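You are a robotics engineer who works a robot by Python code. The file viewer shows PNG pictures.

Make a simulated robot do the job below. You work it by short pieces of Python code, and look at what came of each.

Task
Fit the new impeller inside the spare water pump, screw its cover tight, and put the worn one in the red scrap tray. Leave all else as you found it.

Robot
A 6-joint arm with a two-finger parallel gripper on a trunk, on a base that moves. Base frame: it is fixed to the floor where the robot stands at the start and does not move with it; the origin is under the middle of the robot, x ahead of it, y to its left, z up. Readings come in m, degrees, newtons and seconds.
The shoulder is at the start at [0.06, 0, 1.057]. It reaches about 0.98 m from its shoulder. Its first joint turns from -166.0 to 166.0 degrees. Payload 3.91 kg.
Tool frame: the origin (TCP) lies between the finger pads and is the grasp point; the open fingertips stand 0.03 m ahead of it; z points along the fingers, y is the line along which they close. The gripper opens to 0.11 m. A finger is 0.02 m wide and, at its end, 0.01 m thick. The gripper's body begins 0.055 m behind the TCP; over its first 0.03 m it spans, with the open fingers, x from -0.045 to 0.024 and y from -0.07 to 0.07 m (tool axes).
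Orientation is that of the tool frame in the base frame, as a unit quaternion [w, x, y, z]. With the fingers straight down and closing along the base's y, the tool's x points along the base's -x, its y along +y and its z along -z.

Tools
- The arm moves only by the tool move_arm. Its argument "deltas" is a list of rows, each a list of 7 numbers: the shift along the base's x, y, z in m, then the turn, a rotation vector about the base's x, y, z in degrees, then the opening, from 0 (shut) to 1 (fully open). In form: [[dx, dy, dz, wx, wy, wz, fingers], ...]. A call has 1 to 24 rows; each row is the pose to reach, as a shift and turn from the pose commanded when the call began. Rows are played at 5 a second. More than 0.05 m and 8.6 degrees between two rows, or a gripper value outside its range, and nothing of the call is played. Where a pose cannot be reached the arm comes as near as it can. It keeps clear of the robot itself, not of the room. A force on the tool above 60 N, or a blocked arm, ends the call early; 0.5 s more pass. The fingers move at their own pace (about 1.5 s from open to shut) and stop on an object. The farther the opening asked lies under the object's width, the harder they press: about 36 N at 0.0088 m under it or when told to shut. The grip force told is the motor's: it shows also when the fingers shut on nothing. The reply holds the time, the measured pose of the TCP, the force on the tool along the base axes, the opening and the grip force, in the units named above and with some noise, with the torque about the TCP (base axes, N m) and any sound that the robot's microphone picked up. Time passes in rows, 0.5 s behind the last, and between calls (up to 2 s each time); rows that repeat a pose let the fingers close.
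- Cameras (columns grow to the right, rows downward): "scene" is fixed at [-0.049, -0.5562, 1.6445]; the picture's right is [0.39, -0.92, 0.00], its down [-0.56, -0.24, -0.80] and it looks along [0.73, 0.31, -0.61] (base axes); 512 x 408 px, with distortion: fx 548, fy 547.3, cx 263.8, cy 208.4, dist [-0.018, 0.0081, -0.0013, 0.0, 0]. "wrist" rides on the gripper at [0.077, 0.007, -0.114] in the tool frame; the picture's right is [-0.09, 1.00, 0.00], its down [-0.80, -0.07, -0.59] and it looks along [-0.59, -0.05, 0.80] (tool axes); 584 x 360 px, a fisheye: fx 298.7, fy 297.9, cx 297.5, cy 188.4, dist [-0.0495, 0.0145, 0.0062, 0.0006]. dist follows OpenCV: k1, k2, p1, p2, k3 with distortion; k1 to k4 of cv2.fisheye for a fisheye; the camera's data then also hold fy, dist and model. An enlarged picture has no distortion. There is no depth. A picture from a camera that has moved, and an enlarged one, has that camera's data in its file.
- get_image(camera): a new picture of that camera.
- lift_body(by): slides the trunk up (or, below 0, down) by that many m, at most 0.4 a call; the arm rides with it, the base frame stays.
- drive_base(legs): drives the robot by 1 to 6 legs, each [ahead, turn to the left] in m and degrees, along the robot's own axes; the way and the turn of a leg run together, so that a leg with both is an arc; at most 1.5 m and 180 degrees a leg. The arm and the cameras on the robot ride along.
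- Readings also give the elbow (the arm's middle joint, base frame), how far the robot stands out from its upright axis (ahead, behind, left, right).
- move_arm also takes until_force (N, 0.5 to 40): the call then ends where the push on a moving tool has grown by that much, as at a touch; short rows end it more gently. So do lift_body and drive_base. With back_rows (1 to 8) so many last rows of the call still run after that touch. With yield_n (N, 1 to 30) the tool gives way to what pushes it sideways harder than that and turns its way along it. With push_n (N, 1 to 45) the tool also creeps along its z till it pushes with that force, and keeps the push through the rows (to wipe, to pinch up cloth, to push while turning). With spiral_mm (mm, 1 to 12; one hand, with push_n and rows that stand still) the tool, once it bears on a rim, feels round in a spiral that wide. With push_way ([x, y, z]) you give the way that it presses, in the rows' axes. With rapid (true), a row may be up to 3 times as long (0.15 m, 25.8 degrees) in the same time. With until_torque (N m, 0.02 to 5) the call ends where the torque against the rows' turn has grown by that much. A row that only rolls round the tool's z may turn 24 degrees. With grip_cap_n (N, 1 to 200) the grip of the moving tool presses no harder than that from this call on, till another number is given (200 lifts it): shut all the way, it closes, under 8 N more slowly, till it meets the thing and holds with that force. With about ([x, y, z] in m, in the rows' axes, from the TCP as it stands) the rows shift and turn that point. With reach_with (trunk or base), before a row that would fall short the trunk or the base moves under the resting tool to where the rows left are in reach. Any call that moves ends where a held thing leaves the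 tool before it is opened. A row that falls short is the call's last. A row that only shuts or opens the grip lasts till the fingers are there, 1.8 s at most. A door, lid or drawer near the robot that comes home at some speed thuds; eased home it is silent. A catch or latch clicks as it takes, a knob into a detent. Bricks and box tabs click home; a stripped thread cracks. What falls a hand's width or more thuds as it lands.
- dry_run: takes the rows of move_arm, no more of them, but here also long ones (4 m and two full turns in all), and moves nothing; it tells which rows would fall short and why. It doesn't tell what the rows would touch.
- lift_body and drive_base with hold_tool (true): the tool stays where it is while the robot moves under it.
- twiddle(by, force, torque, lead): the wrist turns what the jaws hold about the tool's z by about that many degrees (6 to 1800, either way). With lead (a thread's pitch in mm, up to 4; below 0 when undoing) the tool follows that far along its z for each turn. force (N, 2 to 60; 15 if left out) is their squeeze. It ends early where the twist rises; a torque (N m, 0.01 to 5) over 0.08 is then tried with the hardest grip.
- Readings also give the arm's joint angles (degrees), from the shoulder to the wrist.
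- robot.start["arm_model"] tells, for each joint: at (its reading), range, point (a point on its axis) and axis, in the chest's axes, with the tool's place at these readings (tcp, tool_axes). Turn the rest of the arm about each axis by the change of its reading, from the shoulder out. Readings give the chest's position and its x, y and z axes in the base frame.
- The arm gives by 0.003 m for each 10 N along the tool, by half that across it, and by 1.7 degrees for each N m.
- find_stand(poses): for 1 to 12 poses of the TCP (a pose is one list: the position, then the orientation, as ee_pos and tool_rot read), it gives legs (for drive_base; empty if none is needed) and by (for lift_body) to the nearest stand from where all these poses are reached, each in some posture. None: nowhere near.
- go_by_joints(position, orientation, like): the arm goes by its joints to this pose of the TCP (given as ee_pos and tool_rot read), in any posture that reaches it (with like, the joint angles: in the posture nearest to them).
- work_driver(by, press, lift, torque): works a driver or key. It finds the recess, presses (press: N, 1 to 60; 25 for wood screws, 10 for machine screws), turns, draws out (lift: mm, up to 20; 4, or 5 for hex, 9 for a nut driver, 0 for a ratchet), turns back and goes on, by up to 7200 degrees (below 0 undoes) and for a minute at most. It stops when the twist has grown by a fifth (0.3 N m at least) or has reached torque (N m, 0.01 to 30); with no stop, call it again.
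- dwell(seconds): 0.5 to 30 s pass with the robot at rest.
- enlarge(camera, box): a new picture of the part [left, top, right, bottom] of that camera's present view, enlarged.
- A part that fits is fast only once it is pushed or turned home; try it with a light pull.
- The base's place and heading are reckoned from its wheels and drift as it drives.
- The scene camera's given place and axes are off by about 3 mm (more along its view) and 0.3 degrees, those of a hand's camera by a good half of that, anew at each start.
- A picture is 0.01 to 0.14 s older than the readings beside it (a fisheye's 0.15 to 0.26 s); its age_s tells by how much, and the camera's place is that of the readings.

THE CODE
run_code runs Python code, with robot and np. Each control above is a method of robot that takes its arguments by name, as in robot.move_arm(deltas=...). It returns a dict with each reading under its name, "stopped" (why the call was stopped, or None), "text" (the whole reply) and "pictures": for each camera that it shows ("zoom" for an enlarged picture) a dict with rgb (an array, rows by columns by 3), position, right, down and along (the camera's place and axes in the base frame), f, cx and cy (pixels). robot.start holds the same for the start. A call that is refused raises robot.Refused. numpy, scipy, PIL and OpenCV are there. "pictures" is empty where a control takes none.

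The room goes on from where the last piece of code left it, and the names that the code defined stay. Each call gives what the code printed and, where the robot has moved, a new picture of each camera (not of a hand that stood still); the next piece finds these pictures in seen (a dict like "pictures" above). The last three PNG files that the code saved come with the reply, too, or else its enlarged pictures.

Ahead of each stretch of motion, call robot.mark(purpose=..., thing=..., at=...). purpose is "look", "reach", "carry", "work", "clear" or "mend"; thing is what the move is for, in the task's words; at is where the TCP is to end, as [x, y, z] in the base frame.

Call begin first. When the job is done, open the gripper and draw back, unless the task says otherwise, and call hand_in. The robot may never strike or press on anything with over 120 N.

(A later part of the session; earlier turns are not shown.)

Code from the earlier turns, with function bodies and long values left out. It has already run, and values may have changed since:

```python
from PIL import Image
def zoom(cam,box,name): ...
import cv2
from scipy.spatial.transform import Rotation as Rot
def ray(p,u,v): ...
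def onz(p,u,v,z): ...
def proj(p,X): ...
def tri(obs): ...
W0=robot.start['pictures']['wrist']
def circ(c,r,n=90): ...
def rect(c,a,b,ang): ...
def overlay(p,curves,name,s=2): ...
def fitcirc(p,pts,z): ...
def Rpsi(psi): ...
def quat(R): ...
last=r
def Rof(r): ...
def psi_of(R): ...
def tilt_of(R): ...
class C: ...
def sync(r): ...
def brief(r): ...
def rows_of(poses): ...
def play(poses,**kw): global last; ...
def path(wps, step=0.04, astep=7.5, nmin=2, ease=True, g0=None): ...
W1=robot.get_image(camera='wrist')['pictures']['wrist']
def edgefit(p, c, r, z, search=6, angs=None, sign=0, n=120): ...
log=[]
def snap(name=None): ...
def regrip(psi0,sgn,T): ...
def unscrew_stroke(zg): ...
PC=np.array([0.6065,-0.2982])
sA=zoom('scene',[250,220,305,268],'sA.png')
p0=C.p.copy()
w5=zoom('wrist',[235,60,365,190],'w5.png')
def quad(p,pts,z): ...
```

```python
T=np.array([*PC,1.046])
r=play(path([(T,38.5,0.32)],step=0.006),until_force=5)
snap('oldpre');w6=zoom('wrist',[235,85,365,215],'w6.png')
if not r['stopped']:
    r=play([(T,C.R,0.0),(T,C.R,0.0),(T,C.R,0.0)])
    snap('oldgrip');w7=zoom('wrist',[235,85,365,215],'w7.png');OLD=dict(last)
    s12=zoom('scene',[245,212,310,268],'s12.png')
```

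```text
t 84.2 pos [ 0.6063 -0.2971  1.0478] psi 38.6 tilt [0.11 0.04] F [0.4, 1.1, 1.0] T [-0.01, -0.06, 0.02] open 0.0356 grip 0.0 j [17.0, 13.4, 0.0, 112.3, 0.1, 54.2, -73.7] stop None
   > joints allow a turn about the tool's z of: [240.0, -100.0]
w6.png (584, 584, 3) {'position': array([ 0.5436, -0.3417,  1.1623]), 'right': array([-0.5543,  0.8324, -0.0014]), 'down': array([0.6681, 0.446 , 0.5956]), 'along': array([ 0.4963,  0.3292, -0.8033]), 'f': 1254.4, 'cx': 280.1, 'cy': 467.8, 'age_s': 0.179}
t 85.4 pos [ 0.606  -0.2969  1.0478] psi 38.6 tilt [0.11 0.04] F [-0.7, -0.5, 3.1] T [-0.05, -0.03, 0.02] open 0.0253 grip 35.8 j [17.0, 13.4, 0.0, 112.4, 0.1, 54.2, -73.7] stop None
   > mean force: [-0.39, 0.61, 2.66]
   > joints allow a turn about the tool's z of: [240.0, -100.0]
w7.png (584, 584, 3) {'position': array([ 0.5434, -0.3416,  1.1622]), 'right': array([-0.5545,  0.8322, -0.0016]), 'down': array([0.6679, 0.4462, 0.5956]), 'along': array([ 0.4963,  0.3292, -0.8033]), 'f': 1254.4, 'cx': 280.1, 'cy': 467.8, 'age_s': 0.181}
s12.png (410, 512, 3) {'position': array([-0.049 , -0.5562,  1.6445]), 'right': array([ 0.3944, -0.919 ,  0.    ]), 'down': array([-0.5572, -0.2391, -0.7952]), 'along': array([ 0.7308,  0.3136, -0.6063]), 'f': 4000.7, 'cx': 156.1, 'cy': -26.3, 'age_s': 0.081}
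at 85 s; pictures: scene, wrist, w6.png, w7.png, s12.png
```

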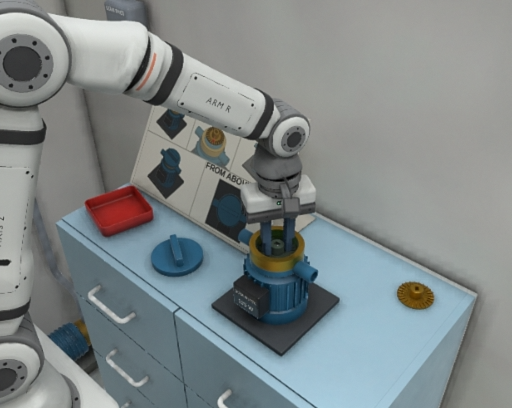

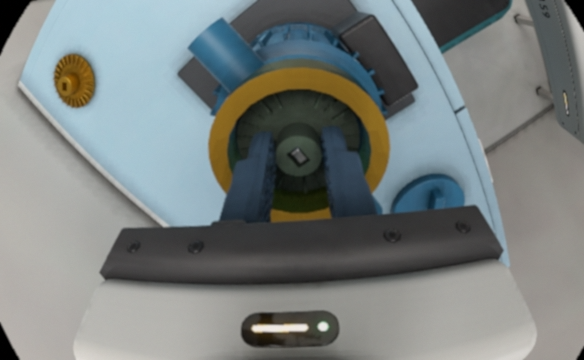

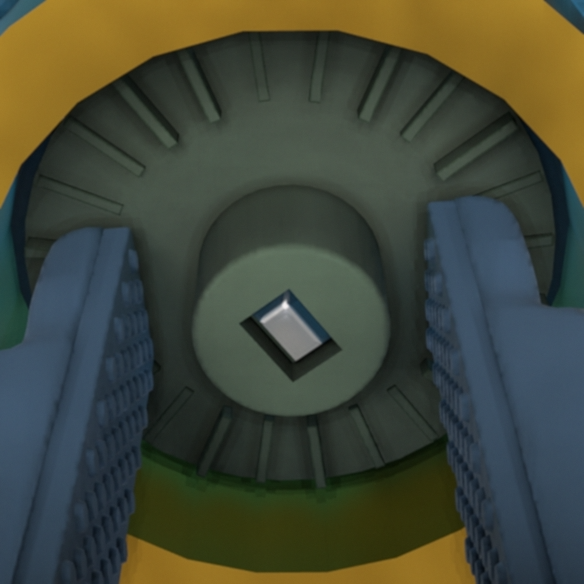

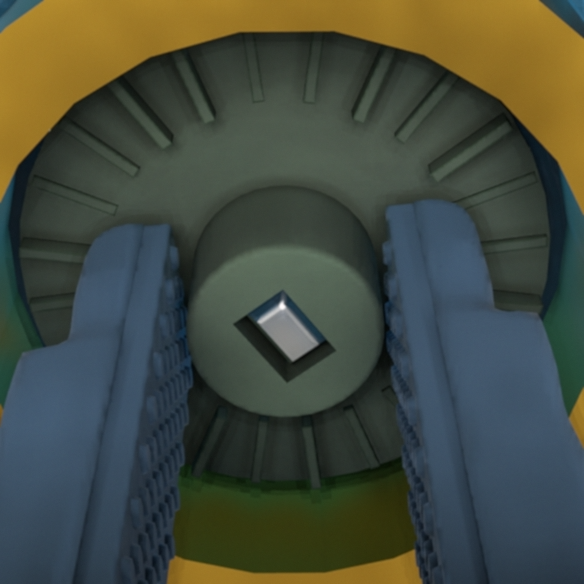

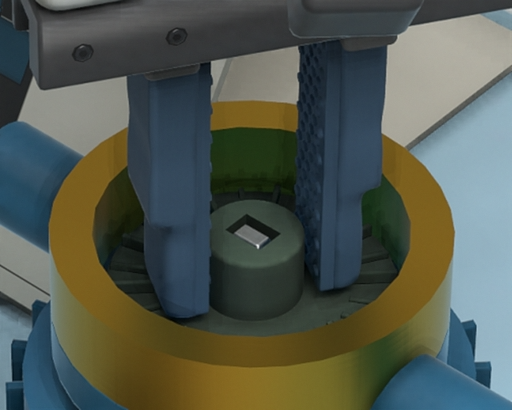

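```python
TRAY=np.array([0.717,0.127])
robot.mark(purpose="carry",thing="worn impeller",at=[*TRAY,0.92])
r=play([(np.array([*PC,z]),C.R,0.0) for z in np.arange(1.051,1.0865,0.005)],until_force=15)
snap('oldlift');w8=zoom('wrist',[235,85,365,215],'w8.png')
s13=zoom('scene',[245,205,310,261],'s13.png')
```

```text
t 87.5 pos [ 0.605  -0.2975  1.0859] psi 38.6 tilt [0.07 0.15] F [0.3, -0.3, -1.9] T [-0.02, 0.02, 0.01] open 0.0253 grip 36.3 j [17.1, 10.7, 0.0, 109.2, 0.1, 60.1, -73.7] stop None
   > joints allow a turn about the tool's z of: [240.0, -90.0]
w8.png (584, 584, 3) {'position': array([ 0.5422, -0.3419,  1.2004]), 'right': array([-0.554 ,  0.8325,  0.0021]), 'down': array([0.669 , 0.4437, 0.5963]), 'along': array([ 0.4955,  0.3318, -0.8028]), 'f': 1254.4, 'cx': 280.1, 'cy': 467.8, 'age_s': 0.185}
s13.png (410, 512, 3) {'position': array([-0.049 , -0.5562,  1.6445]), 'right': array([ 0.3944, -0.919 ,  0.    ]), 'down': array([-0.5572, -0.2391, -0.7952]), 'along': array([ 0.7308,  0.3136, -0.6063]), 'f': 4000.7, 'cx': 156.1, 'cy': 24.9, 'age_s': 0.051}
at 88 s; pictures: scene, wrist, w8.png, s13.png
```

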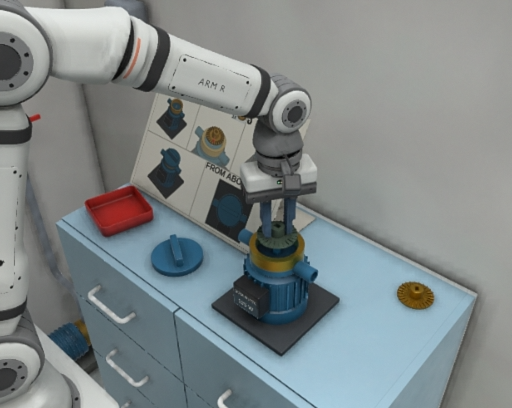

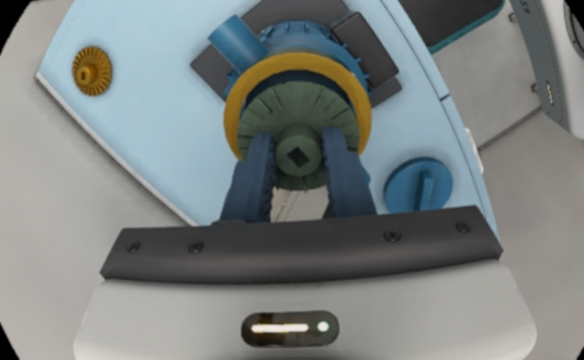

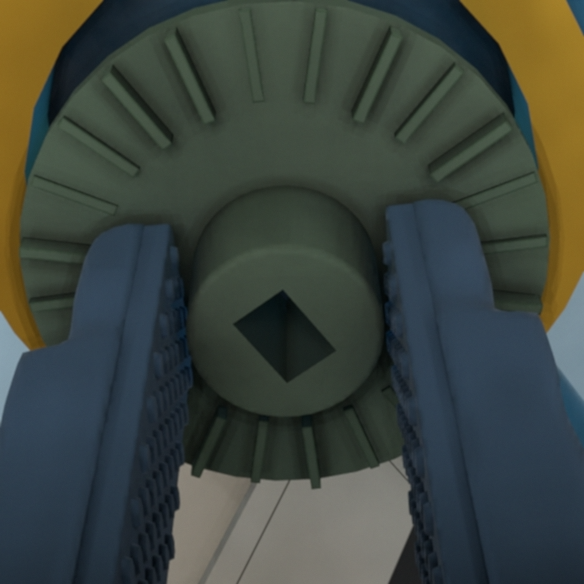

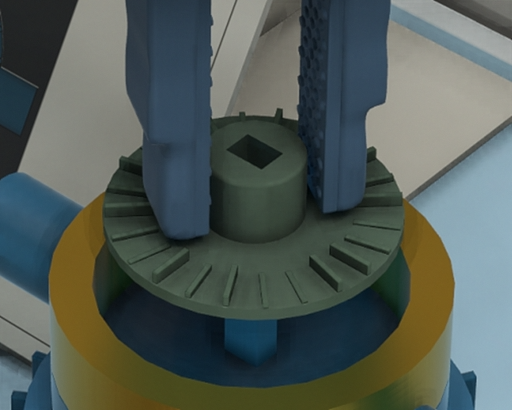

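```python
r=play(path([((0.615,-0.25,1.098),38,0),((0.685,0.03,1.06),32,0),((*TRAY,0.985),28,0),((*TRAY,0.945),28,0)],step=0.04))
snap('trayhover')
s14=zoom('scene',[70,160,170,250],'s14.png')
s15=zoom('scene',[250,220,305,268],'s15.png')
```

```text
t 90.8 pos [0.716  0.1255 0.9456] psi 28.2 tilt [-0.17  0.19] F [-0.6, -0.3, -1.4] T [0.03, 0.0, 0.02] open 0.0253 grip 35.6 j [-36.9, 28.6, 0.0, 107.4, 0.3, 44.0, -9.6] stop None
   > joints allow a turn about the tool's z of: [180.0, -160.0]
s14.png (410, 512, 3) {'position': array([-0.049 , -0.5562,  1.6445]), 'right': array([ 0.3944, -0.919 ,  0.    ]), 'down': array([-0.5572, -0.2391, -0.7952]), 'along': array([ 0.7308,  0.3136, -0.6063]), 'f': 2486.1, 'cx': 909.4, 'cy': 219.7, 'age_s': 0.077}
s15.png (410, 512, 3) {'position': array([-0.049 , -0.5562,  1.6445]), 'right': array([ 0.3944, -0.919 ,  0.    ]), 'down': array([-0.5572, -0.2391, -0.7952]), 'along': array([ 0.7308,  0.3136, -0.6063]), 'f': 4666.3, 'cx': 139.5, 'cy': -98.7, 'age_s': 0.077}
at 91 s; pictures: scene, wrist, s14.png, s15.png
```

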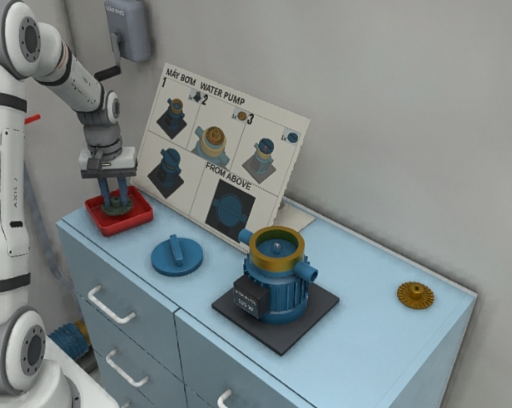

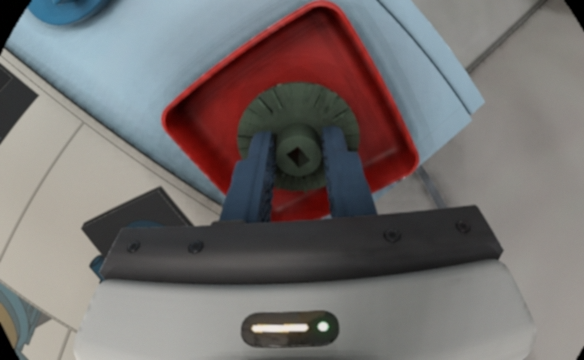

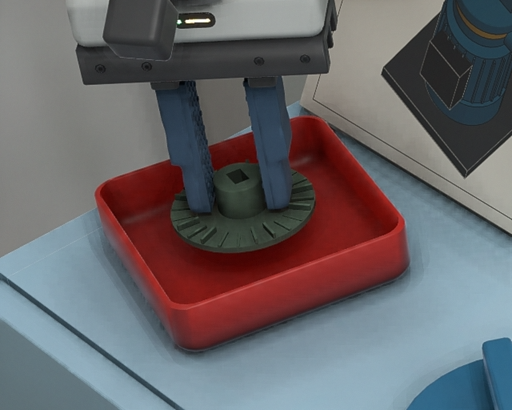

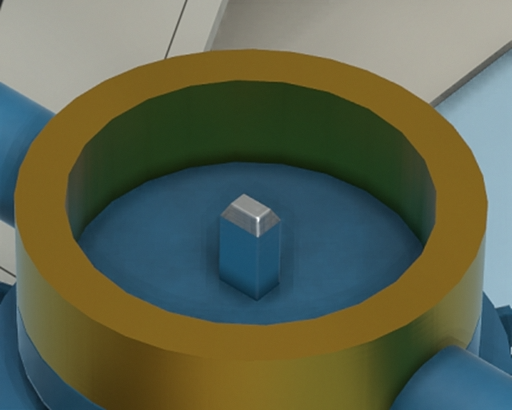

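```python
r=play([(np.array([*TRAY,z]),C.R,0.0) for z in np.arange(0.941,0.906,-0.004)],until_force=3)
```

```text
t 92.9 pos [0.7176 0.1277 0.9209] psi 28.2 tilt [-0.17  0.19] F [0.8, -0.7, -1.9] T [0.0, -0.02, 0.01] open 0.0252 grip 35.6 j [-36.9, 30.9, 0.0, 108.0, 0.3, 41.0, -9.5] stop stopped in row 8: the force on the tool changed by as much as was asked; the commanded pose now lies on the row's line, as far along as the tool got
   > joints allow a turn about the tool's z of: [180.0, -160.0]
   > stopped in row 8: the force on the tool changed by as much as was asked; the commanded pose now lies on the row's line, as far along as the tool got
at 93 s; pictures: scene, wrist
```

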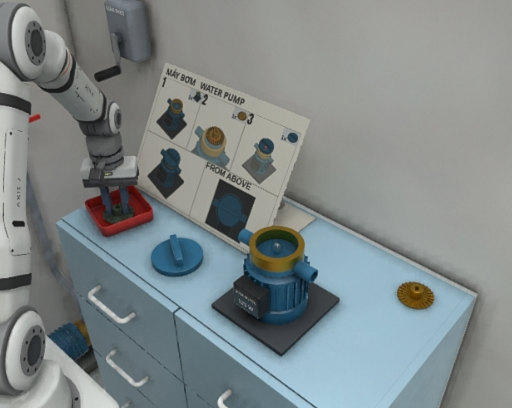

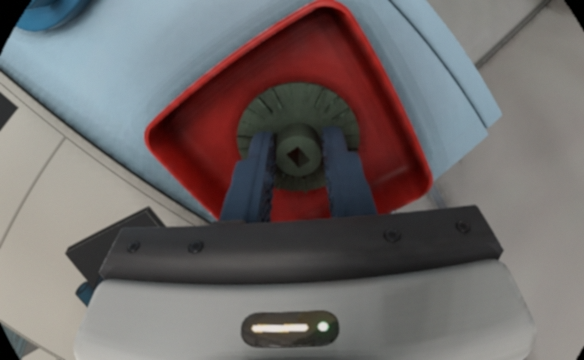

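```python
D={n:p for n,p,*_ in log}
print(tri([(D['oldgrip'],67,85),(W1,430,185)]))
NI=np.array([0.7305,-0.5335])
C.R=Rpsi(28);C.psi=28;C.p=np.array([0.7170,0.1270,0.9200])
p0=C.p.copy()
robot.mark(purpose="clear",thing="worn impeller",at=[*TRAY,0.96])
r=play([(p0,C.R,0.34),(p0+[0,0,0.012],C.R,0.34),(p0+[0,0,0.04],C.R,0.34)])
robot.mark(purpose="reach",thing="new impeller",at=[*NI,0.917])
ps=path([((0.69,0.05,1.03),22,0.34),((0.64,-0.17,1.10),8,0.34),((0.645,-0.36,1.10),-6,0.34),((0.705,-0.49,1.04),-15,0.34),((*NI,0.965),-18,0.34)],step=0.042)
print(len(ps));d=robot.dry_run(deltas=rows_of(ps))['text'];print(d)
if 'every row' in d:
    r=play(ps);snap('newhover')
    w9=zoom('wrist',[235,50,365,180],'w9.png')
```

```text
(array([ 0.728 , -0.5299,  0.9012]), [0.00031300628833764467, 0.0003130062883376503])
t 94.3 pos [0.7158 0.1268 0.9616] psi 28.2 tilt [-0.17  0.19] F [-0.6, -0.9, -0.2] T [0.0, -0.03, 0.02] open 0.0373 grip 0.0 j [-36.9, 27.1, 0.0, 106.8, 0.3, 46.1, -9.5] stop None
   > joints allow a turn about the tool's z of: [180.0, -160.0]
20
every row is in reach
t 98.8 pos [ 0.7291 -0.5348  0.9665] psi -17.7 tilt [0.02 0.11] F [-0.7, -0.7, 0.3] T [0.04, -0.01, 0.03] open 0.0373 grip 0.0 j [27.2, 52.7, 0.0, 58.5, 0.2, 68.9, -27.4] stop None
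   > joints allow a turn about the tool's z of: [200.0, -140.0]
w9.png (584, 584, 3) {'position': array([ 0.6592, -0.5047,  1.0801]), 'right': array([0.3889, 0.9213, 0.0031]), 'down': array([ 0.741 , -0.3146,  0.5933]), 'along': array([ 0.5475, -0.2285, -0.805 ]), 'f': 1190.5, 'cx': 280.1, 'cy': 617.3, 'age_s': 0.157}
at 99 s; pictures: scene, wrist, w9.png
```

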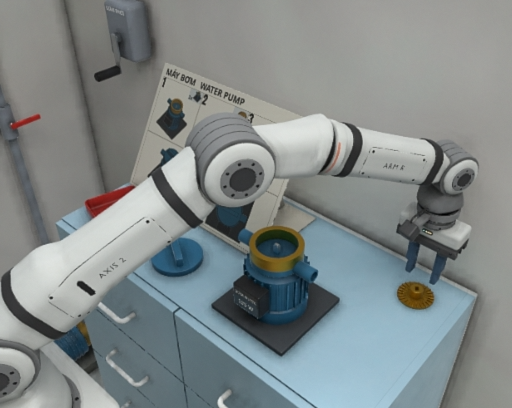

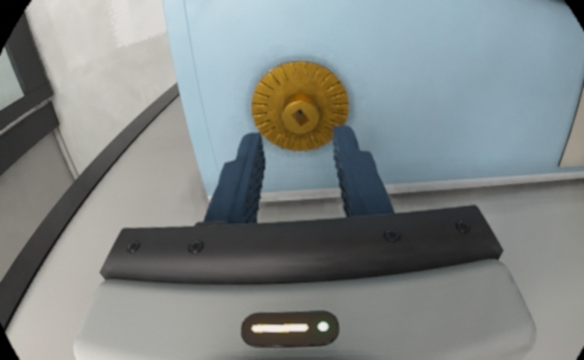

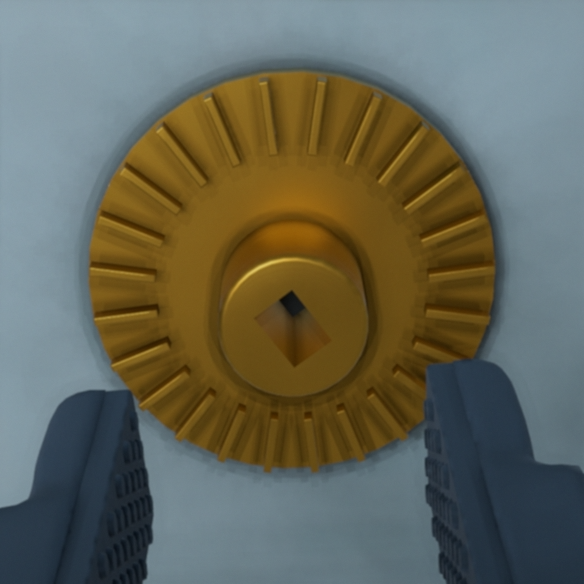

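```python
hub_old=[(190,325),(212,272),(283,245),(355,272),(384,330),(360,388),(287,417),(215,388)]
hub_new=[(221,322),(238,280),(292,257),(348,279),(369,327),(350,375),(296,397),(241,375)]
hole_old=[(233,324),(283,289),(335,350),(287,382)]
hole_new=[(254,319),(292,290),(332,339),(295,368)]
def toolframe(p):
    # tool pose implied by the camera's given pose (mount taken from the start picture)
    M=np.stack([p['right'],p['down'],p['along']],1)
    R=M@M0.T
    return np.array(p['position'])-R@t0,Rot.from_matrix(R)
R0=Rof(robot.start).as_matrix()
M0=R0.T@np.stack([W0['right'],W0['down'],W0['along']],1);t0=np.array([0.077,0.007,-0.114])
for z in (1.064,1.067,1.070):
    x,e=fitcirc(w8,hub_old,z);xe=edgefit(w8,x[:2],x[2],z,search=4);pt,Rt=toolframe(w8)
    print('old',z,x,xe,quad(w8,hole_old,z),'tool',Rt.inv().apply(np.array([*x[:2],z])-pt),psi_of(Rt))
    print('   disc',fitcirc(w8,[(20,230),(60,110),(150,28),(285,0),(420,28),(510,115),(549,230),(340,475),(290,479),(230,476)],z-0.017))
for z in (0.896,0.899,0.902):
    x,e=fitcirc(w9,hub_new,z);xe=edgefit(w9,x[:2],x[2],z,search=4);pt,Rt=toolframe(w9)
    print('new',z,x,xe,quad(w9,hole_new,z),'tool',Rt.inv().apply(np.array([*x[:2],z])-pt),psi_of(Rt),pt)
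    print('   disc',fitcirc(w9,[(89,270),(115,175),(190,97),(292,71),(400,100),(470,175),(495,270),(380,447),(292,468),(200,447),(125,380)],z-0.017))
print(toolframe(w7)[0],OLD['ee_pos'],toolframe(w8)[0])
```

```text
old 1.064 [ 0.6086 -0.2964  0.0123] (array([ 0.6087, -0.2966,  0.0124]), np.float64(6.110345307758225e-05)) (array([ 0.609 , -0.2964,  1.064 ]), np.float64(0.01093), np.float64(71.3), np.float64(0.00783), np.float64(161.9)) tool [-0.0028  0.001   0.0227] 38.67933664313858
   disc (array([ 0.6085, -0.2967,  0.036 ]), np.float64(0.0003846184841985664))
old 1.067 [ 0.6072 -0.2974  0.0121] (array([ 0.6072, -0.2976,  0.0121]), np.float64(6.075322509530197e-05)) (array([ 0.6075, -0.2974,  1.067 ]), np.float64(0.01069), np.float64(71.3), np.float64(0.00766), np.float64(161.9)) tool [-0.001   0.0011  0.0197] 38.67933664313858
   disc (array([ 0.6072, -0.2976,  0.0353]), np.float64(0.0003770966103479115))
old 1.07 [ 0.6057 -0.2984  0.0118] (array([ 0.6058, -0.2986,  0.0119]), np.float64(5.926491175209381e-05)) (array([ 0.6061, -0.2984,  1.07  ]), np.float64(0.01045), np.float64(71.3), np.float64(0.00749), np.float64(161.9)) tool [0.0007 0.0013 0.0167] 38.67933664313858
   disc (array([ 0.6059, -0.2985,  0.0346]), np.float64(0.00036957473658195267))
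new 0.896 [ 0.7316 -0.5321  0.0121] (array([ 0.7315, -0.5323,  0.012 ]), np.float64(7.216709516161095e-05)) (array([ 0.7315, -0.5323,  0.896 ]), np.float64(0.01074), np.float64(15.4), np.float64(0.00786), np.float64(106.4)) tool [-0.0004  0.0029  0.0701] -17.84646362384936 [ 0.7304 -0.5348  0.9661]
   disc (array([ 0.7313, -0.5322,  0.0353]), np.float64(0.00032753002310454554))
new 0.899 [ 0.7305 -0.5317  0.0119] (array([ 0.7303, -0.5318,  0.0118]), np.float64(7.142024847892232e-05)) (array([ 0.7304, -0.5318,  0.899 ]), np.float64(0.01057), np.float64(15.4), np.float64(0.00773), np.float64(106.4)) tool [0.0009 0.003  0.0671] -17.84646362384936 [ 0.7304 -0.5348  0.9661]
   disc (array([ 0.7302, -0.5318,  0.0347]), np.float64(0.000322643945928347))
new 0.902 [ 0.7293 -0.5312  0.0117] (array([ 0.7292, -0.5314,  0.0116]), np.float64(6.93047066893989e-05)) (array([ 0.7292, -0.5314,  0.902 ]), np.float64(0.01039), np.float64(15.4), np.float64(0.0076), np.float64(106.4)) tool [0.0022 0.003  0.0641] -17.84646362384936 [ 0.7304 -0.5348  0.9661]
   disc (array([ 0.7291, -0.5314,  0.0342]), np.float64(0.0003177578688040514))
[ 0.6083 -0.2991  1.0484] [0.606, -0.2969, 1.0478] [ 0.607  -0.299   1.0867]
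at 99 s; pictures: none, as the robot has not moved
```

```python
T=np.array([0.7305,-0.5318,0.9148])
robot.mark(purpose="reach",thing="new impeller",at=T.tolist())
r=play(path([((0.7305,-0.5322,0.94),-18,0.32),(T,-18,0.32)],step=0.006),until_force=5)
snap('newpre');w10=zoom('wrist',[235,85,365,215],'w10.png')
if not r['stopped']:
    r=play([(T,C.R,0.0),(T,C.R,0.0),(T,C.R,0.0)])
    snap('newgrip');w11=zoom('wrist',[235,85,365,215],'w11.png')
```

```text
t 101.3 pos [ 0.7291 -0.5325  0.9168] psi -17.7 tilt [0.02 0.11] F [-0.6, 0.7, 2.2] T [-0.04, 0.03, 0.01] open 0.0351 grip 0.2 j [27.0, 55.2, 0.0, 61.5, 0.1, 63.3, -27.2] stop None
   > joints allow a turn about the tool's z of: [200.0, -140.0]
w10.png (584, 584, 3) {'position': array([ 0.6589, -0.5032,  1.0323]), 'right': array([0.3895, 0.921 , 0.0029]), 'down': array([ 0.7403, -0.315 ,  0.5939]), 'along': array([ 0.5478, -0.2292, -0.8045]), 'f': 1254.4, 'cx': 280.1, 'cy': 467.8, 'age_s': 0.185}
t 102.3 pos [ 0.7293 -0.5325  0.9168] psi -17.8 tilt [0. 0.] F [1.0, -0.3, 3.9] T [0.04, 0.06, 0.0] open 0.0251 grip 36.0 j [27.0, 55.2, 0.0, 61.5, 0.0, 63.3, -27.2] stop None
   > mean force: [-0.28, 0.32, 2.89]
   > joints allow a turn about the tool's z of: [200.0, -140.0]
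w11.png (584, 584, 3) {'position': array([ 0.659 , -0.503 ,  1.0322]), 'right': array([0.3899, 0.9208, 0.0016]), 'down': array([ 0.7402, -0.3145,  0.5943]), 'along': array([ 0.5477, -0.2305, -0.8043]), 'f': 1254.4, 'cx': 280.1, 'cy': 467.8, 'age_s': 0.153}
at 102 s; pictures: scene, wrist, w10.png, w11.png
```

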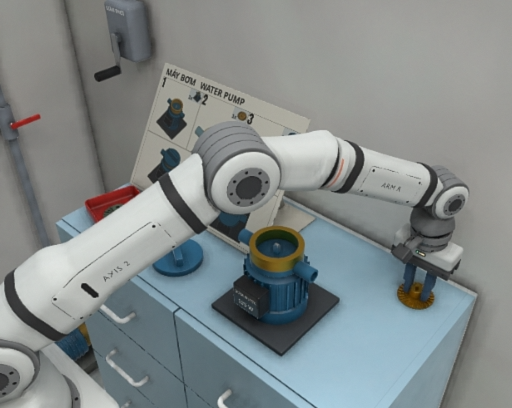

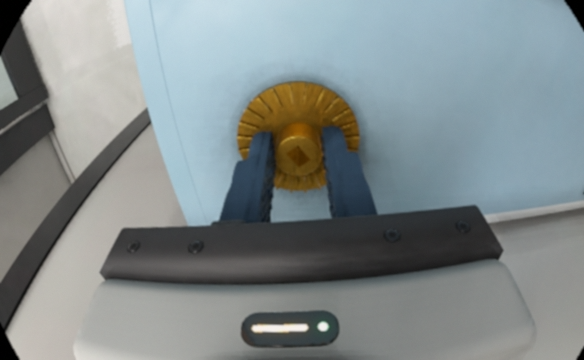

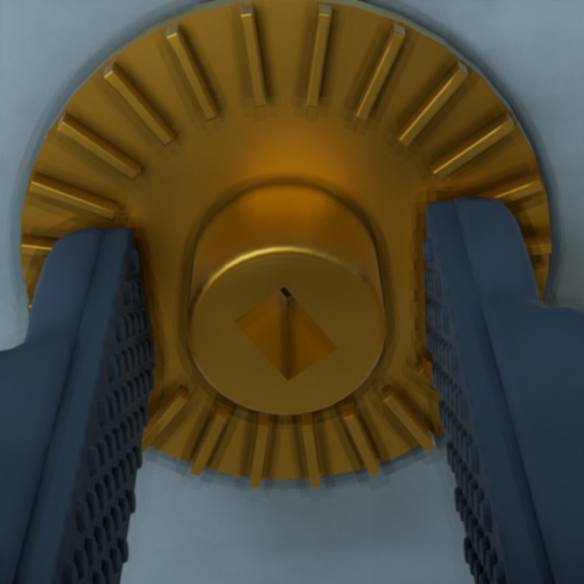

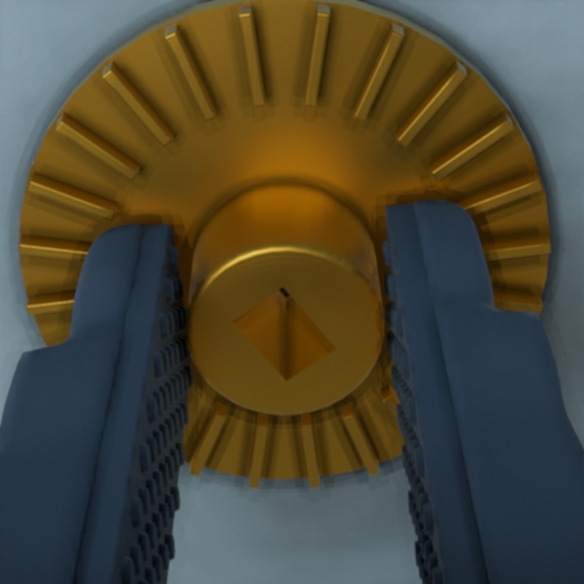

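```python
PI=np.array([0.6061,-0.2977])
robot.mark(purpose="carry",thing="new impeller",at=[*PI,1.047])
ps=path([((0.728,-0.528,0.96),-16,0),((0.69,-0.455,1.07),5,0),((0.635,-0.35,1.103),28,0),((*PI,1.078),38.3,0)],step=0.032,astep=6)
ps.append(ps[-1])
print(len(ps));r=play(ps);snap('newoverpump')
w12=zoom('wrist',[205,40,395,230],'w12.png')
s16=zoom('scene',[245,205,310,261],'s16.png')
```

```text
14
t 105.6 pos [ 0.6049 -0.2976  1.0791] psi 38.5 tilt [0. 0.] F [-0.3, -1.0, -1.3] T [-0.02, 0.03, -0.01] open 0.0253 grip 35.5 j [17.0, 11.0, 0.0, 110.1, 0.0, 58.9, -73.5] stop None
   > joints allow a turn about the tool's z of: [240.0, -100.0]
w12.png (584, 584, 3) {'position': array([ 0.5412, -0.3395,  1.1925]), 'right': array([-0.552 ,  0.8339, -0.0006]), 'down': array([0.6711, 0.4446, 0.5933]), 'along': array([ 0.495 ,  0.3271, -0.8049]), 'f': 792.7, 'cx': 283.5, 'cy': 462.9, 'age_s': 0.169}
s16.png (410, 512, 3) {'position': array([-0.049 , -0.5562,  1.6445]), 'right': array([ 0.3944, -0.919 ,  0.    ]), 'down': array([-0.5572, -0.2391, -0.7952]), 'along': array([ 0.7308,  0.3136, -0.6063]), 'f': 4000.7, 'cx': 156.1, 'cy': 24.9, 'age_s': 0.102}
at 106 s; pictures: scene, wrist, w12.png, s16.png
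```

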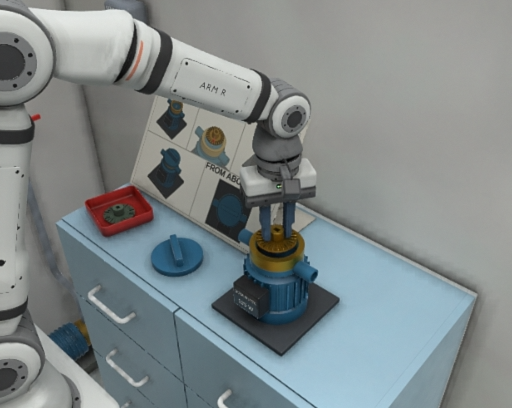

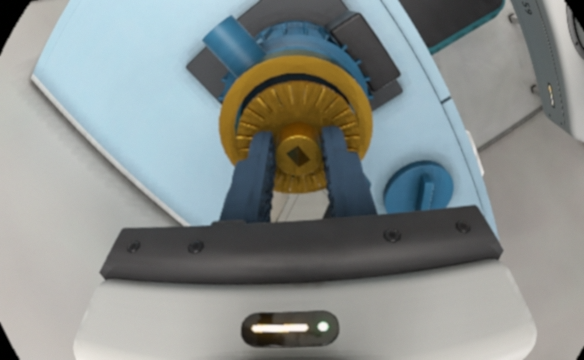

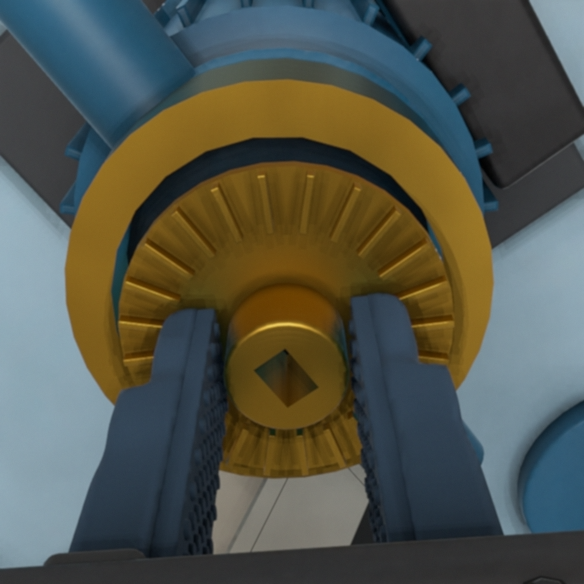

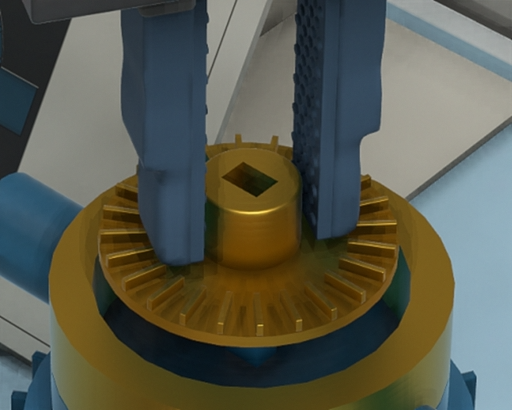

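```python
pt,Rt=toolframe(w12);print(pt,psi_of(Rt),tilt_of(Rt))
zh=pt[2]-0.0197
x,_=fitcirc(w12,[(226,372),(241,337),(286,321),(331,338),(346,374),(330,412),(287,430),(243,412)],zh)
print('hub',edgefit(w12,x[:2],x[2],zh,search=3),quad(w12,[(254,370),(286,349),(319,387),(289,407)],zh))
for z in (1.027,1.029,1.031):
    x,e=fitcirc(w12,[(65,280),(80,200),(130,132),(205,90),(285,79),(375,100),(445,155),(485,225),(493,280),(480,350),(85,360)],z)
    angs=np.r_[np.arange(110,330,3)]
    print(z,'rim',x,edgefit(w12,x[:2],x[2],z,search=4,angs=angs))
    p=D['oldgrip'];print('   ref',edgefit(p,x[:2],x[2],z,search=2,angs=angs),edgefit([l[1] for l in log if l[0]=='newoverpump'][0],x[:2],x[2],z,search=2,angs=angs))
pt6,_=toolframe(w6);z6_=pt6[2]-0.0197
print('old at rest',quad(w6,[(239,322),(289,289),(342,349),(293,381)],z6_),'shaft',quad(w6,[(258,322),(287,305),(322,342),(296,361)],z6_-0.003))
```

```text
[ 0.6059 -0.2972  1.0785] 38.538238697998565 [ 0.0705 -0.1147]
hub (array([ 0.6064, -0.2959,  0.0117]), np.float64(0.0001294017960605156)) (array([ 0.6061, -0.2958,  1.0588]), np.float64(0.01069), np.float64(71.8), np.float64(0.00756), np.float64(160.9))
1.027 rim [ 0.6075 -0.297   0.048 ] (array([ 0.6076, -0.297 ,  0.048 ]), np.float64(6.083913385683537e-05))
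   ref (array([ 0.6097, -0.2969,  0.0487]), np.float64(0.00013188745307594202)) (array([ 0.6072, -0.2975,  0.0478]), np.float64(0.00015049429874405829))
1.029 rim [ 0.6067 -0.2975  0.0474] (array([ 0.6068, -0.2975,  0.0474]), np.float64(6.0034868277138165e-05))
   ref (array([ 0.6087, -0.2976,  0.048 ]), np.float64(0.00010180129341746946)) (array([ 0.6064, -0.298 ,  0.0473]), np.float64(0.00014900346714636498))
1.031 rim [ 0.6059 -0.298   0.0469] (array([ 0.606 , -0.298 ,  0.0469]), np.float64(5.923252632961465e-05))
   ref (array([ 0.6077, -0.2982,  0.0473]), np.float64(0.0001015919188048775)) (array([ 0.6056, -0.2985,  0.0467]), np.float64(0.00014750716968565253))
old at rest (array([ 0.6085, -0.2971,  1.0288]), np.float64(0.01072), np.float64(71.8), np.float64(0.00762), np.float64(161.0)) shaft (array([ 0.6096, -0.2963,  1.0258]), np.float64(0.00717), np.float64(73.6), np.float64(0.00431), np.float64(160.9))
at 106 s; pictures: none, as the robot has not moved
```

```python
PI=np.array([0.6066,-0.2983])
r=play([(np.array([*PI,z]),C.R,0.0) for z in np.arange(1.075,1.0415,-0.003)],until_force=7)
snap('inserted');w13=zoom('wrist',[235,85,365,215],'w13.png')
s17=zoom('scene',[245,212,310,268],'s17.png')
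```

```text
t 108.8 pos [ 0.6062 -0.2978  1.0477] psi 38.5 tilt [0. 0.] F [-0.1, 0.3, -1.5] T [-0.02, -0.03, -0.01] open 0.0253 grip 35.9 j [16.9, 13.3, 0.0, 112.4, 0.0, 54.3, -73.4] stop stopped in row 12: the force on the tool changed by as much as was asked; the commanded pose now lies on the row's line, as far along as the tool got
   > joints allow a turn about the tool's z of: [240.0, -100.0]
   > stopped in row 12: the force on the tool changed by as much as was asked; the commanded pose now lies on the row's line, as far along as the tool got
w13.png (584, 584, 3) {'position': array([ 0.5421, -0.341 ,  1.1618]), 'right': array([-0.554 ,  0.8326, -0.0004]), 'down': array([0.6697, 0.4459, 0.5938]), 'along': array([ 0.4946,  0.3286, -0.8046]), 'f': 1254.4, 'cx': 280.1, 'cy': 467.8, 'age_s': 0.164}
s17.png (410, 512, 3) {'position': array([-0.049 , -0.5562,  1.6445]), 'right': array([ 0.3944, -0.919 ,  0.    ]), 'down': array([-0.5572, -0.2391, -0.7952]), 'along': array([ 0.7308,  0.3136, -0.6063]), 'f': 4000.7, 'cx': 156.1, 'cy': -26.3, 'age_s': 0.097}
at 109 s; pictures: scene, wrist, w13.png, s17.png
```

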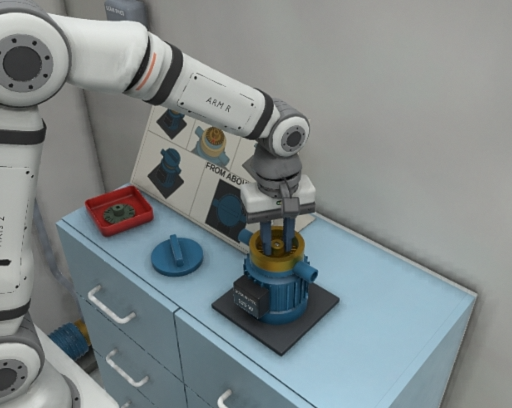

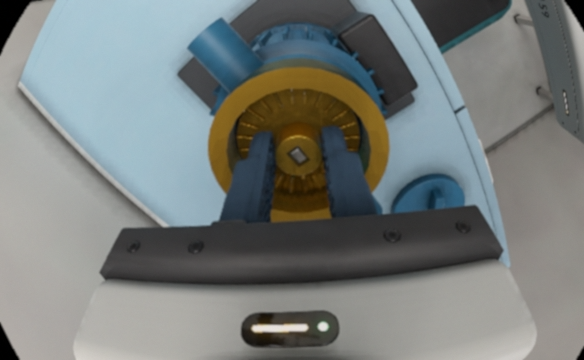

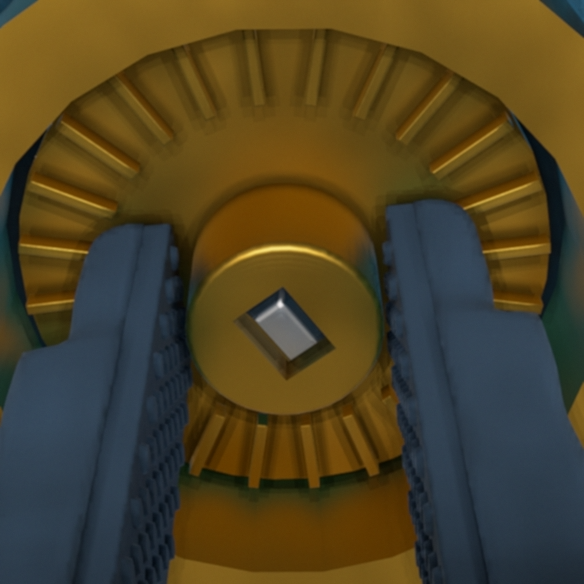

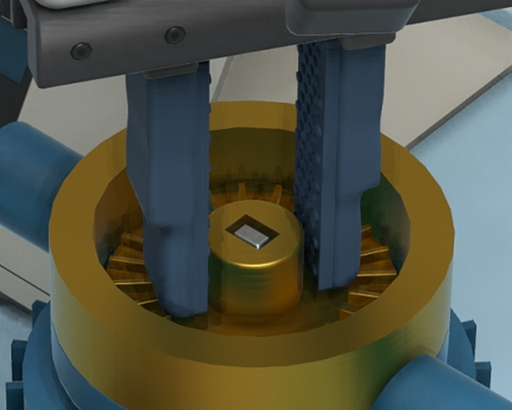

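```python
C.R=Rpsi(38.3);C.psi=38.3;C.p=np.array([*PI,1.047])
p0=C.p.copy()
robot.mark(purpose="clear",thing="new impeller",at=[*PI,1.085])
r=play([(p0,C.R,0.32),(p0+[0,0,0.012],C.R,0.32),(p0+[0,0,0.038],C.R,0.32)])
w14=zoom('wrist',[235,60,365,190],'w14.png')
CG=np.array([0.6455,-0.0648,0.9255])
robot.mark(purpose="reach",thing="pump cover",at=CG.tolist())
r=play(path([((0.617,-0.23,1.095),39,0.32),((0.638,-0.11,1.04),39.7,0.32),((*CG[:2],0.965),40,0.32)],step=0.035))
snap('coverhover')
w15=zoom('wrist',[190,30,410,250],'w15.png')
s18=zoom('scene',[250,220,305,268],'s18.png')
```

```text
t 110.0 pos [ 0.6061 -0.2984  1.0852] psi 38.5 tilt [0. 0.] F [-0.5, 0.1, 0.6] T [0.0, 0.01, -0.02] open 0.0353 grip 0.0 j [17.0, 10.9, 0.0, 109.2, 0.0, 59.9, -73.5] stop None
   > joints allow a turn about the tool's z of: [240.0, -100.0]
w14.png (584, 584, 3) {'position': array([ 0.5426, -0.3404,  1.2005]), 'right': array([-0.5538,  0.8326, -0.0005]), 'down': array([0.6698, 0.446 , 0.5938]), 'along': array([ 0.4947,  0.3285, -0.8046]), 'f': 1215.9, 'cx': 280.1, 'cy': 577.3, 'age_s': 0.167}
t 112.3 pos [ 0.6425 -0.0638  0.9638] psi 40.1 tilt [-0.04  0.11] F [0.4, -0.2, 0.1] T [-0.02, 0.01, 0.04] open 0.0353 grip 0.1 j [-14.3, 15.8, 0.0, 125.0, 0.2, 39.2, -43.8] stop None
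   > joints allow a turn about the tool's z of: [210.0, -130.0]
w15.png (584, 584, 3) {'position': array([ 0.5817, -0.1094,  1.0801]), 'right': array([-0.5734,  0.8193,  0.0011]), 'down': array([0.6577, 0.4595, 0.5969]), 'along': array([ 0.4886,  0.3429, -0.8024]), 'f': 662.5, 'cx': 284.3, 'cy': 429.6, 'age_s': 0.18}
s18.png (410, 512, 3) {'position': array([-0.049 , -0.5562,  1.6445]), 'right': array([ 0.3944, -0.919 ,  0.    ]), 'down': array([-0.5572, -0.2391, -0.7952]), 'along': array([ 0.7308,  0.3136, -0.6063]), 'f': 4666.3, 'cx': 139.5, 'cy': -98.7, 'age_s': 0.08}
at 112 s; pictures: scene, wrist, w14.png, w15.png, s18.png
```

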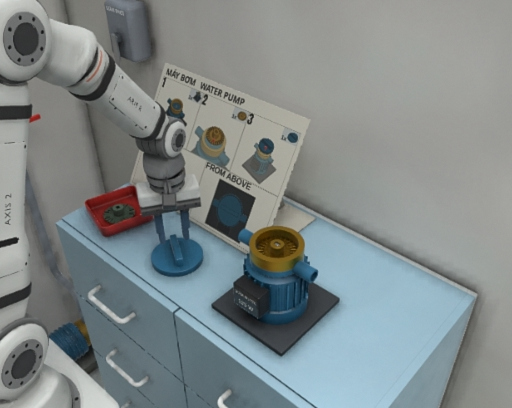

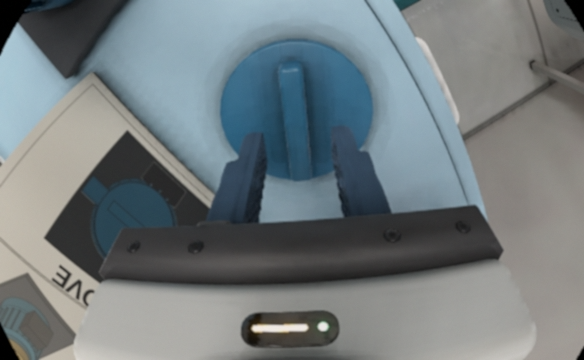

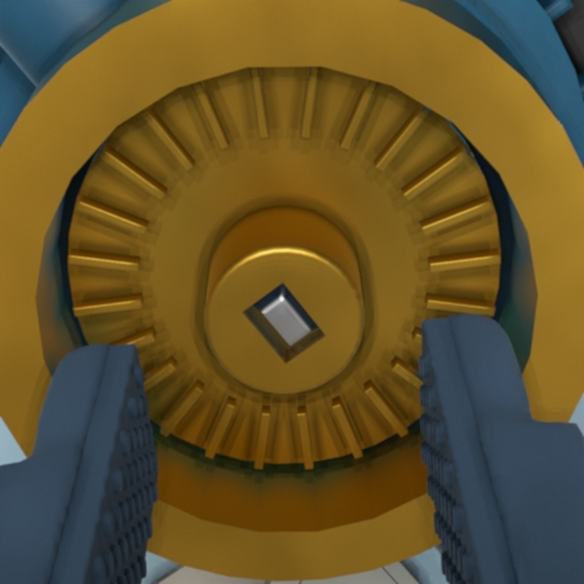

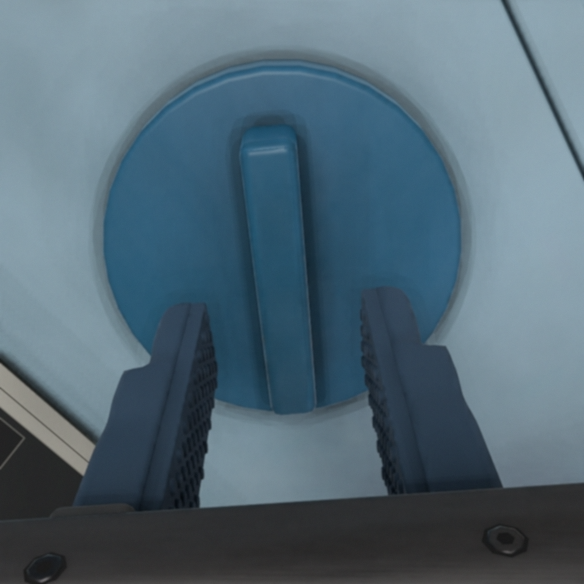

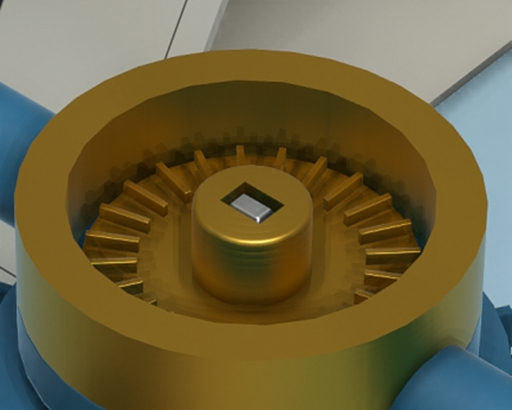

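```python
D={n:p for n,p,*_ in log}
def cover_in_tool(p,dz,guess=(0,0.001)):
    pt,Rt=toolframe(p);z=pt[2]-dz
    c=pt+Rt.apply([guess[0],guess[1],dz])
    psi=psi_of(Rt)+180
    angs=psi+np.r_[np.arange(-130,-55,3),np.arange(55,130,3),np.arange(-50,51,4)]
    x,e=edgefit(p,c[:2],0.053,z,search=4,angs=angs)
    return Rt.inv().apply(np.array([*x[:2],z])-pt),round(x[2],5),x[:2],z
for n,dzs in [('gripped',(0.034,0.036,0.038)),('coverontable',(0.034,0.036,0.038)),('coverdown',(0.034,0.036,0.038)),('coverhover',(0.070,0.072,0.074))]:
    print(n,toolframe(D[n])[0])
    for dz in dzs: print('  ',*cover_in_tool(D[n],dz))
```

```text
gripped [ 0.6073 -0.2965  1.0695]
   [0.0017 0.0006 0.034 ] 0.0532 [ 0.6084 -0.295 ] 1.035515740824896
   [0.0007 0.0005 0.036 ] 0.05393 [ 0.608  -0.2959] 1.033515740824896
   [-0.0003  0.0004  0.038 ] 0.05464 [ 0.6076 -0.2968] 1.031515740824896
coverontable [ 0.6465 -0.0663  0.9298]
   [0.0035 0.0009 0.034 ] 0.05137 [ 0.6433 -0.0679] 0.8958104588401277
   [0.0025 0.0008 0.036 ] 0.05203 [ 0.6442 -0.0673] 0.8938104588401277
   [0.0015 0.0007 0.038 ] 0.05274 [ 0.6449 -0.0668] 0.8918104588401277
coverdown [ 0.6456 -0.0645  0.956 ]
   [0.0036 0.0009 0.034 ] 0.05129 [ 0.6423 -0.066 ] 0.9219563611565896
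   [0.0026 0.0008 0.036 ] 0.05199 [ 0.6431 -0.0655] 0.9199563611565896
   [0.0016 0.0007 0.038 ] 0.05268 [ 0.6439 -0.0649] 0.9179563611565896
coverhover [ 0.6456 -0.065   0.9664]
   [ 0.0019 -0.0002  0.07  ] 0.05172 [ 0.6446 -0.0663] 0.8964309984073424
   [ 0.0011 -0.0003  0.072 ] 0.05225 [ 0.6452 -0.0658] 0.8944309984073425
   [ 0.0003 -0.0004  0.074 ] 0.05281 [ 0.646  -0.0654] 0.8924309984073425
at 112 s; pictures: none, as the robot has not moved
```

```python
CG=np.array([0.6470,-0.0649,0.9262])
robot.mark(purpose="reach",thing="pump cover",at=CG.tolist())
ps=path([(CG,40,0.26)],step=0.013)
ps+=[(CG,Rpsi(40),0.0)]*3
r=play(ps);p=snap('covergrip2')
for dz in (0.033,0.035,0.037): print(*cover_in_tool(p,dz))
```

```text
t 114.4 pos [ 0.6474 -0.0664  0.9257] psi 40.1 tilt [-0.19  0.18] F [-0.3, 0.8, 0.0] T [0.05, -0.08, 0.03] open 0.0138 grip 36.4 j [-14.3, 20.4, 0.0, 126.0, 0.3, 33.6, -44.0] stop None
   > mean force: [0.1, 0.28, 0.72]
   > joints allow a turn about the tool's z of: [210.0, -130.0]
[0.0036 0.0008 0.033 ] 0.05182 [ 0.6448 -0.0675] 0.8950135346710045
[0.0026 0.0008 0.035 ] 0.05252 [ 0.6456 -0.0669] 0.8930135346710045
[0.0016 0.0007 0.037 ] 0.05324 [ 0.6464 -0.0663] 0.8910135346710045
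at 114 s; pictures: scene, wrist
```

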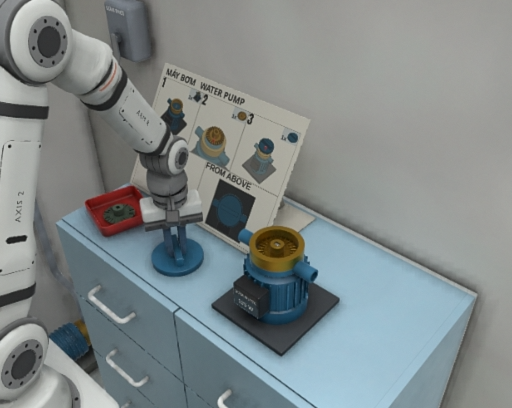

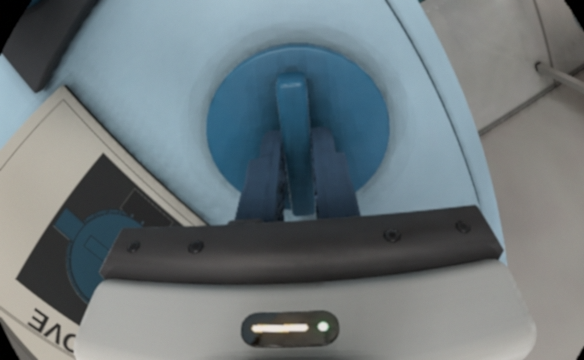

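```python
PC=np.array([0.6065,-0.2982])
robot.mark(purpose="carry",thing="pump cover",at=[*PC,1.076])
ps=path([((0.645,-0.07,0.98),48,0),((0.635,-0.125,1.085),75,0),((0.617,-0.235,1.118),112,0),((*PC,1.092),131,0)],step=0.032,astep=7)
ps.append(ps[-1])
print(len(ps));r=play(ps);snap('coverover')
s19=zoom('scene',[232,212,322,296],'s19.png')
```

```text
16
t 117.9 pos [ 0.6058 -0.2991  1.0913] psi 131.3 tilt [ 0.06 -0.15] F [-0.4, 0.5, -3.7] T [-0.04, -0.02, 0.0] open 0.0138 grip 36.0 j [17.0, 10.3, 0.0, 108.8, -0.1, 60.7, -166.3] stop None
   > joints allow a turn about the tool's z of: [330.0, 0.0]
s19.png (410, 512, 3) {'position': array([-0.049 , -0.5562,  1.6445]), 'right': array([ 0.3944, -0.919 ,  0.    ]), 'down': array([-0.5572, -0.2391, -0.7952]), 'along': array([ 0.7308,  0.3136, -0.6063]), 'f': 2663.2, 'cx': 191.7, 'cy': -17.5, 'age_s': 0.073}
at 118 s; pictures: scene, wrist, s19.png
```

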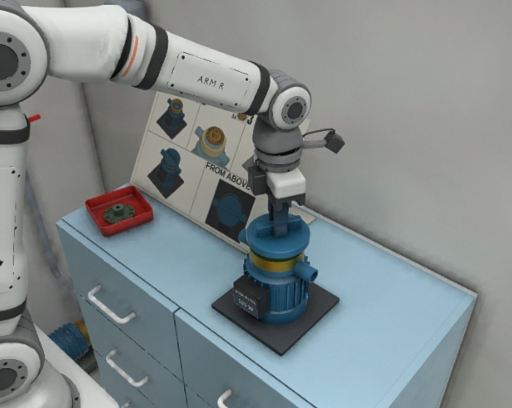

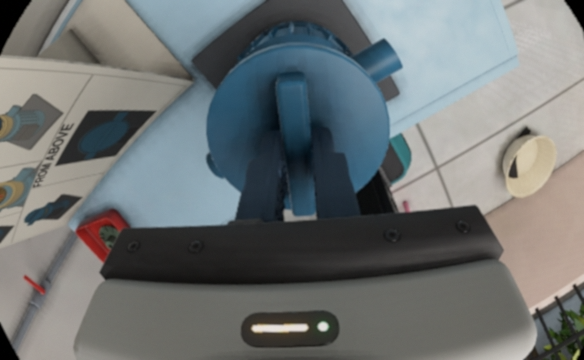

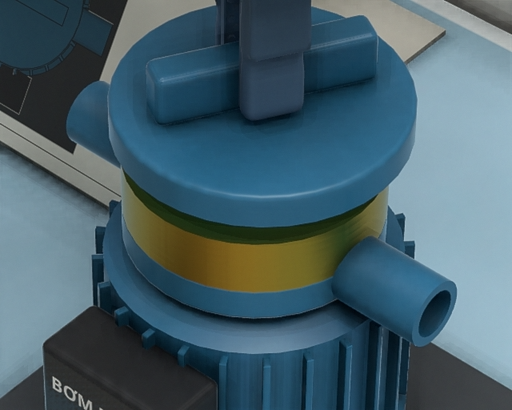

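```python
def ortho(p,c,z,half,res=0.0004):
    g=np.arange(-half,half,res);X,Y=np.meshgrid(c[0]+g,c[1]+g)
    q=proj(p,np.stack([X.ravel(),Y.ravel(),np.full(X.size,z)],1)).astype(np.float32)
    return cv2.remap(p['rgb'],q[:,0].reshape(X.shape),q[:,1].reshape(X.shape),cv2.INTER_CUBIC)
def shift(pa,pb,c,z,half,res=0.0004):
    A=ortho(pa,c,z,half,res).astype(np.float32);B=ortho(pb,c,z,half+0.006,res).astype(np.float32)
    m=cv2.matchTemplate(B,A,cv2.TM_CCOEFF_NORMED);_,v,_,l=cv2.minMaxLoc(m)
    return (np.array(l)*res-0.006).round(4),round(v,3)
def cover_world(p):
    best=None
    for dz in np.arange(0.030,0.042,0.0005):
        t,rr,xy,z=cover_in_tool(p,dz,guess=(0.0015,0.0007))
        if best is None or abs(rr-0.0527)<best[0]: best=(abs(rr-0.0527),xy,z,t)
    return best[1:]
cur=[l[1] for l in log if l[0]=='coverover'][0]
cw=cover_world(cur);print('cur',cw)
out=np.array([0.6065,-0.298])+0.078*np.array([np.cos(np.radians(-108)),np.sin(np.radians(-108))])
refs=[l for l in log if l[0] in ('t240','u131','v131','x131','stroke')]
for l in refs:
    p=l[1];c=cover_world(p)
    so=shift(p,cur,out,1.003,0.012);sp=shift(p,cur,(0.715,-0.245),0.885,0.02);sq=shift(p,cur,(0.662,-0.405),0.885,0.02)
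    print(l[0],c,'outlet',so,'plate',sp,sq,'=> cover offset',cw[0]-c[0]-so[0])
Image.fromarray(np.hstack([ortho(refs[0][1],out,1.003,0.04),ortho(cur,out,1.003,0.04)])).resize((800,400)).save('o2.png')
```

```text
cur (array([ 0.608 , -0.3011]), np.float64(1.056849419268974), array([0.0025, 0.0009, 0.0355]))
t240 (array([ 0.6076, -0.2991]), np.float64(1.0373924957354677), array([0.0014, 0.001 , 0.033 ])) outlet (array([-0.0036,  0.0008]), 0.993) plate (array([ 0.0012, -0.0048]), 0.995) (array([-0.006, -0.006]), 1.0) => cover offset [ 0.004  -0.0028]
u131 (array([ 0.607 , -0.2993]), np.float64(1.039370624142209), array([0.002 , 0.0009, 0.0365])) outlet (array([0.0004, 0.0008]), 0.996) plate (array([ 0.    , -0.0008]), 0.995) (array([-0.006, -0.006]), 1.0) => cover offset [ 0.0006 -0.0026]
v131 (array([ 0.609 , -0.3004]), np.float64(1.0408880885006384), array([0.0014, 0.0013, 0.034 ])) outlet (array([-0.0028,  0.0008]), 0.997) plate (array([-0.0012, -0.0032]), 0.996) (array([-0.006, -0.006]), 1.0) => cover offset [ 0.0018 -0.0015]
x131 (array([ 0.6069, -0.2987]), np.float64(1.0425615595504178), array([0.0014, 0.0012, 0.0365])) outlet (array([-0.0016, -0.0004]), 0.995) plate (array([ 0.002, -0.006]), 0.99) (array([-0.006, -0.006]), 1.0) => cover offset [ 0.0027 -0.002 ]
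stroke (array([ 0.6068, -0.2986]), np.float64(1.0411805635125362), array([0.0001, 0.001 , 0.037 ])) outlet (array([-0.0032,  0.0004]), 0.994) plate (array([ 0.0016, -0.0052]), 0.996) (array([-0.006, -0.006]), 1.0) => cover offset [ 0.0044 -0.003 ]
stroke (array([ 0.6079, -0.2989]), np.float64(1.0460222663130383), array([0.0012, 0.0008, 0.0375])) outlet (array([-0.0004,  0.0008]), 0.997) plate (array([-0.002 , -0.0016]), 0.995) (array([-0.006, -0.006]), 1.0) => cover offset [ 0.0005 -0.003 ]
at 118 s; pictures: o2.png
```

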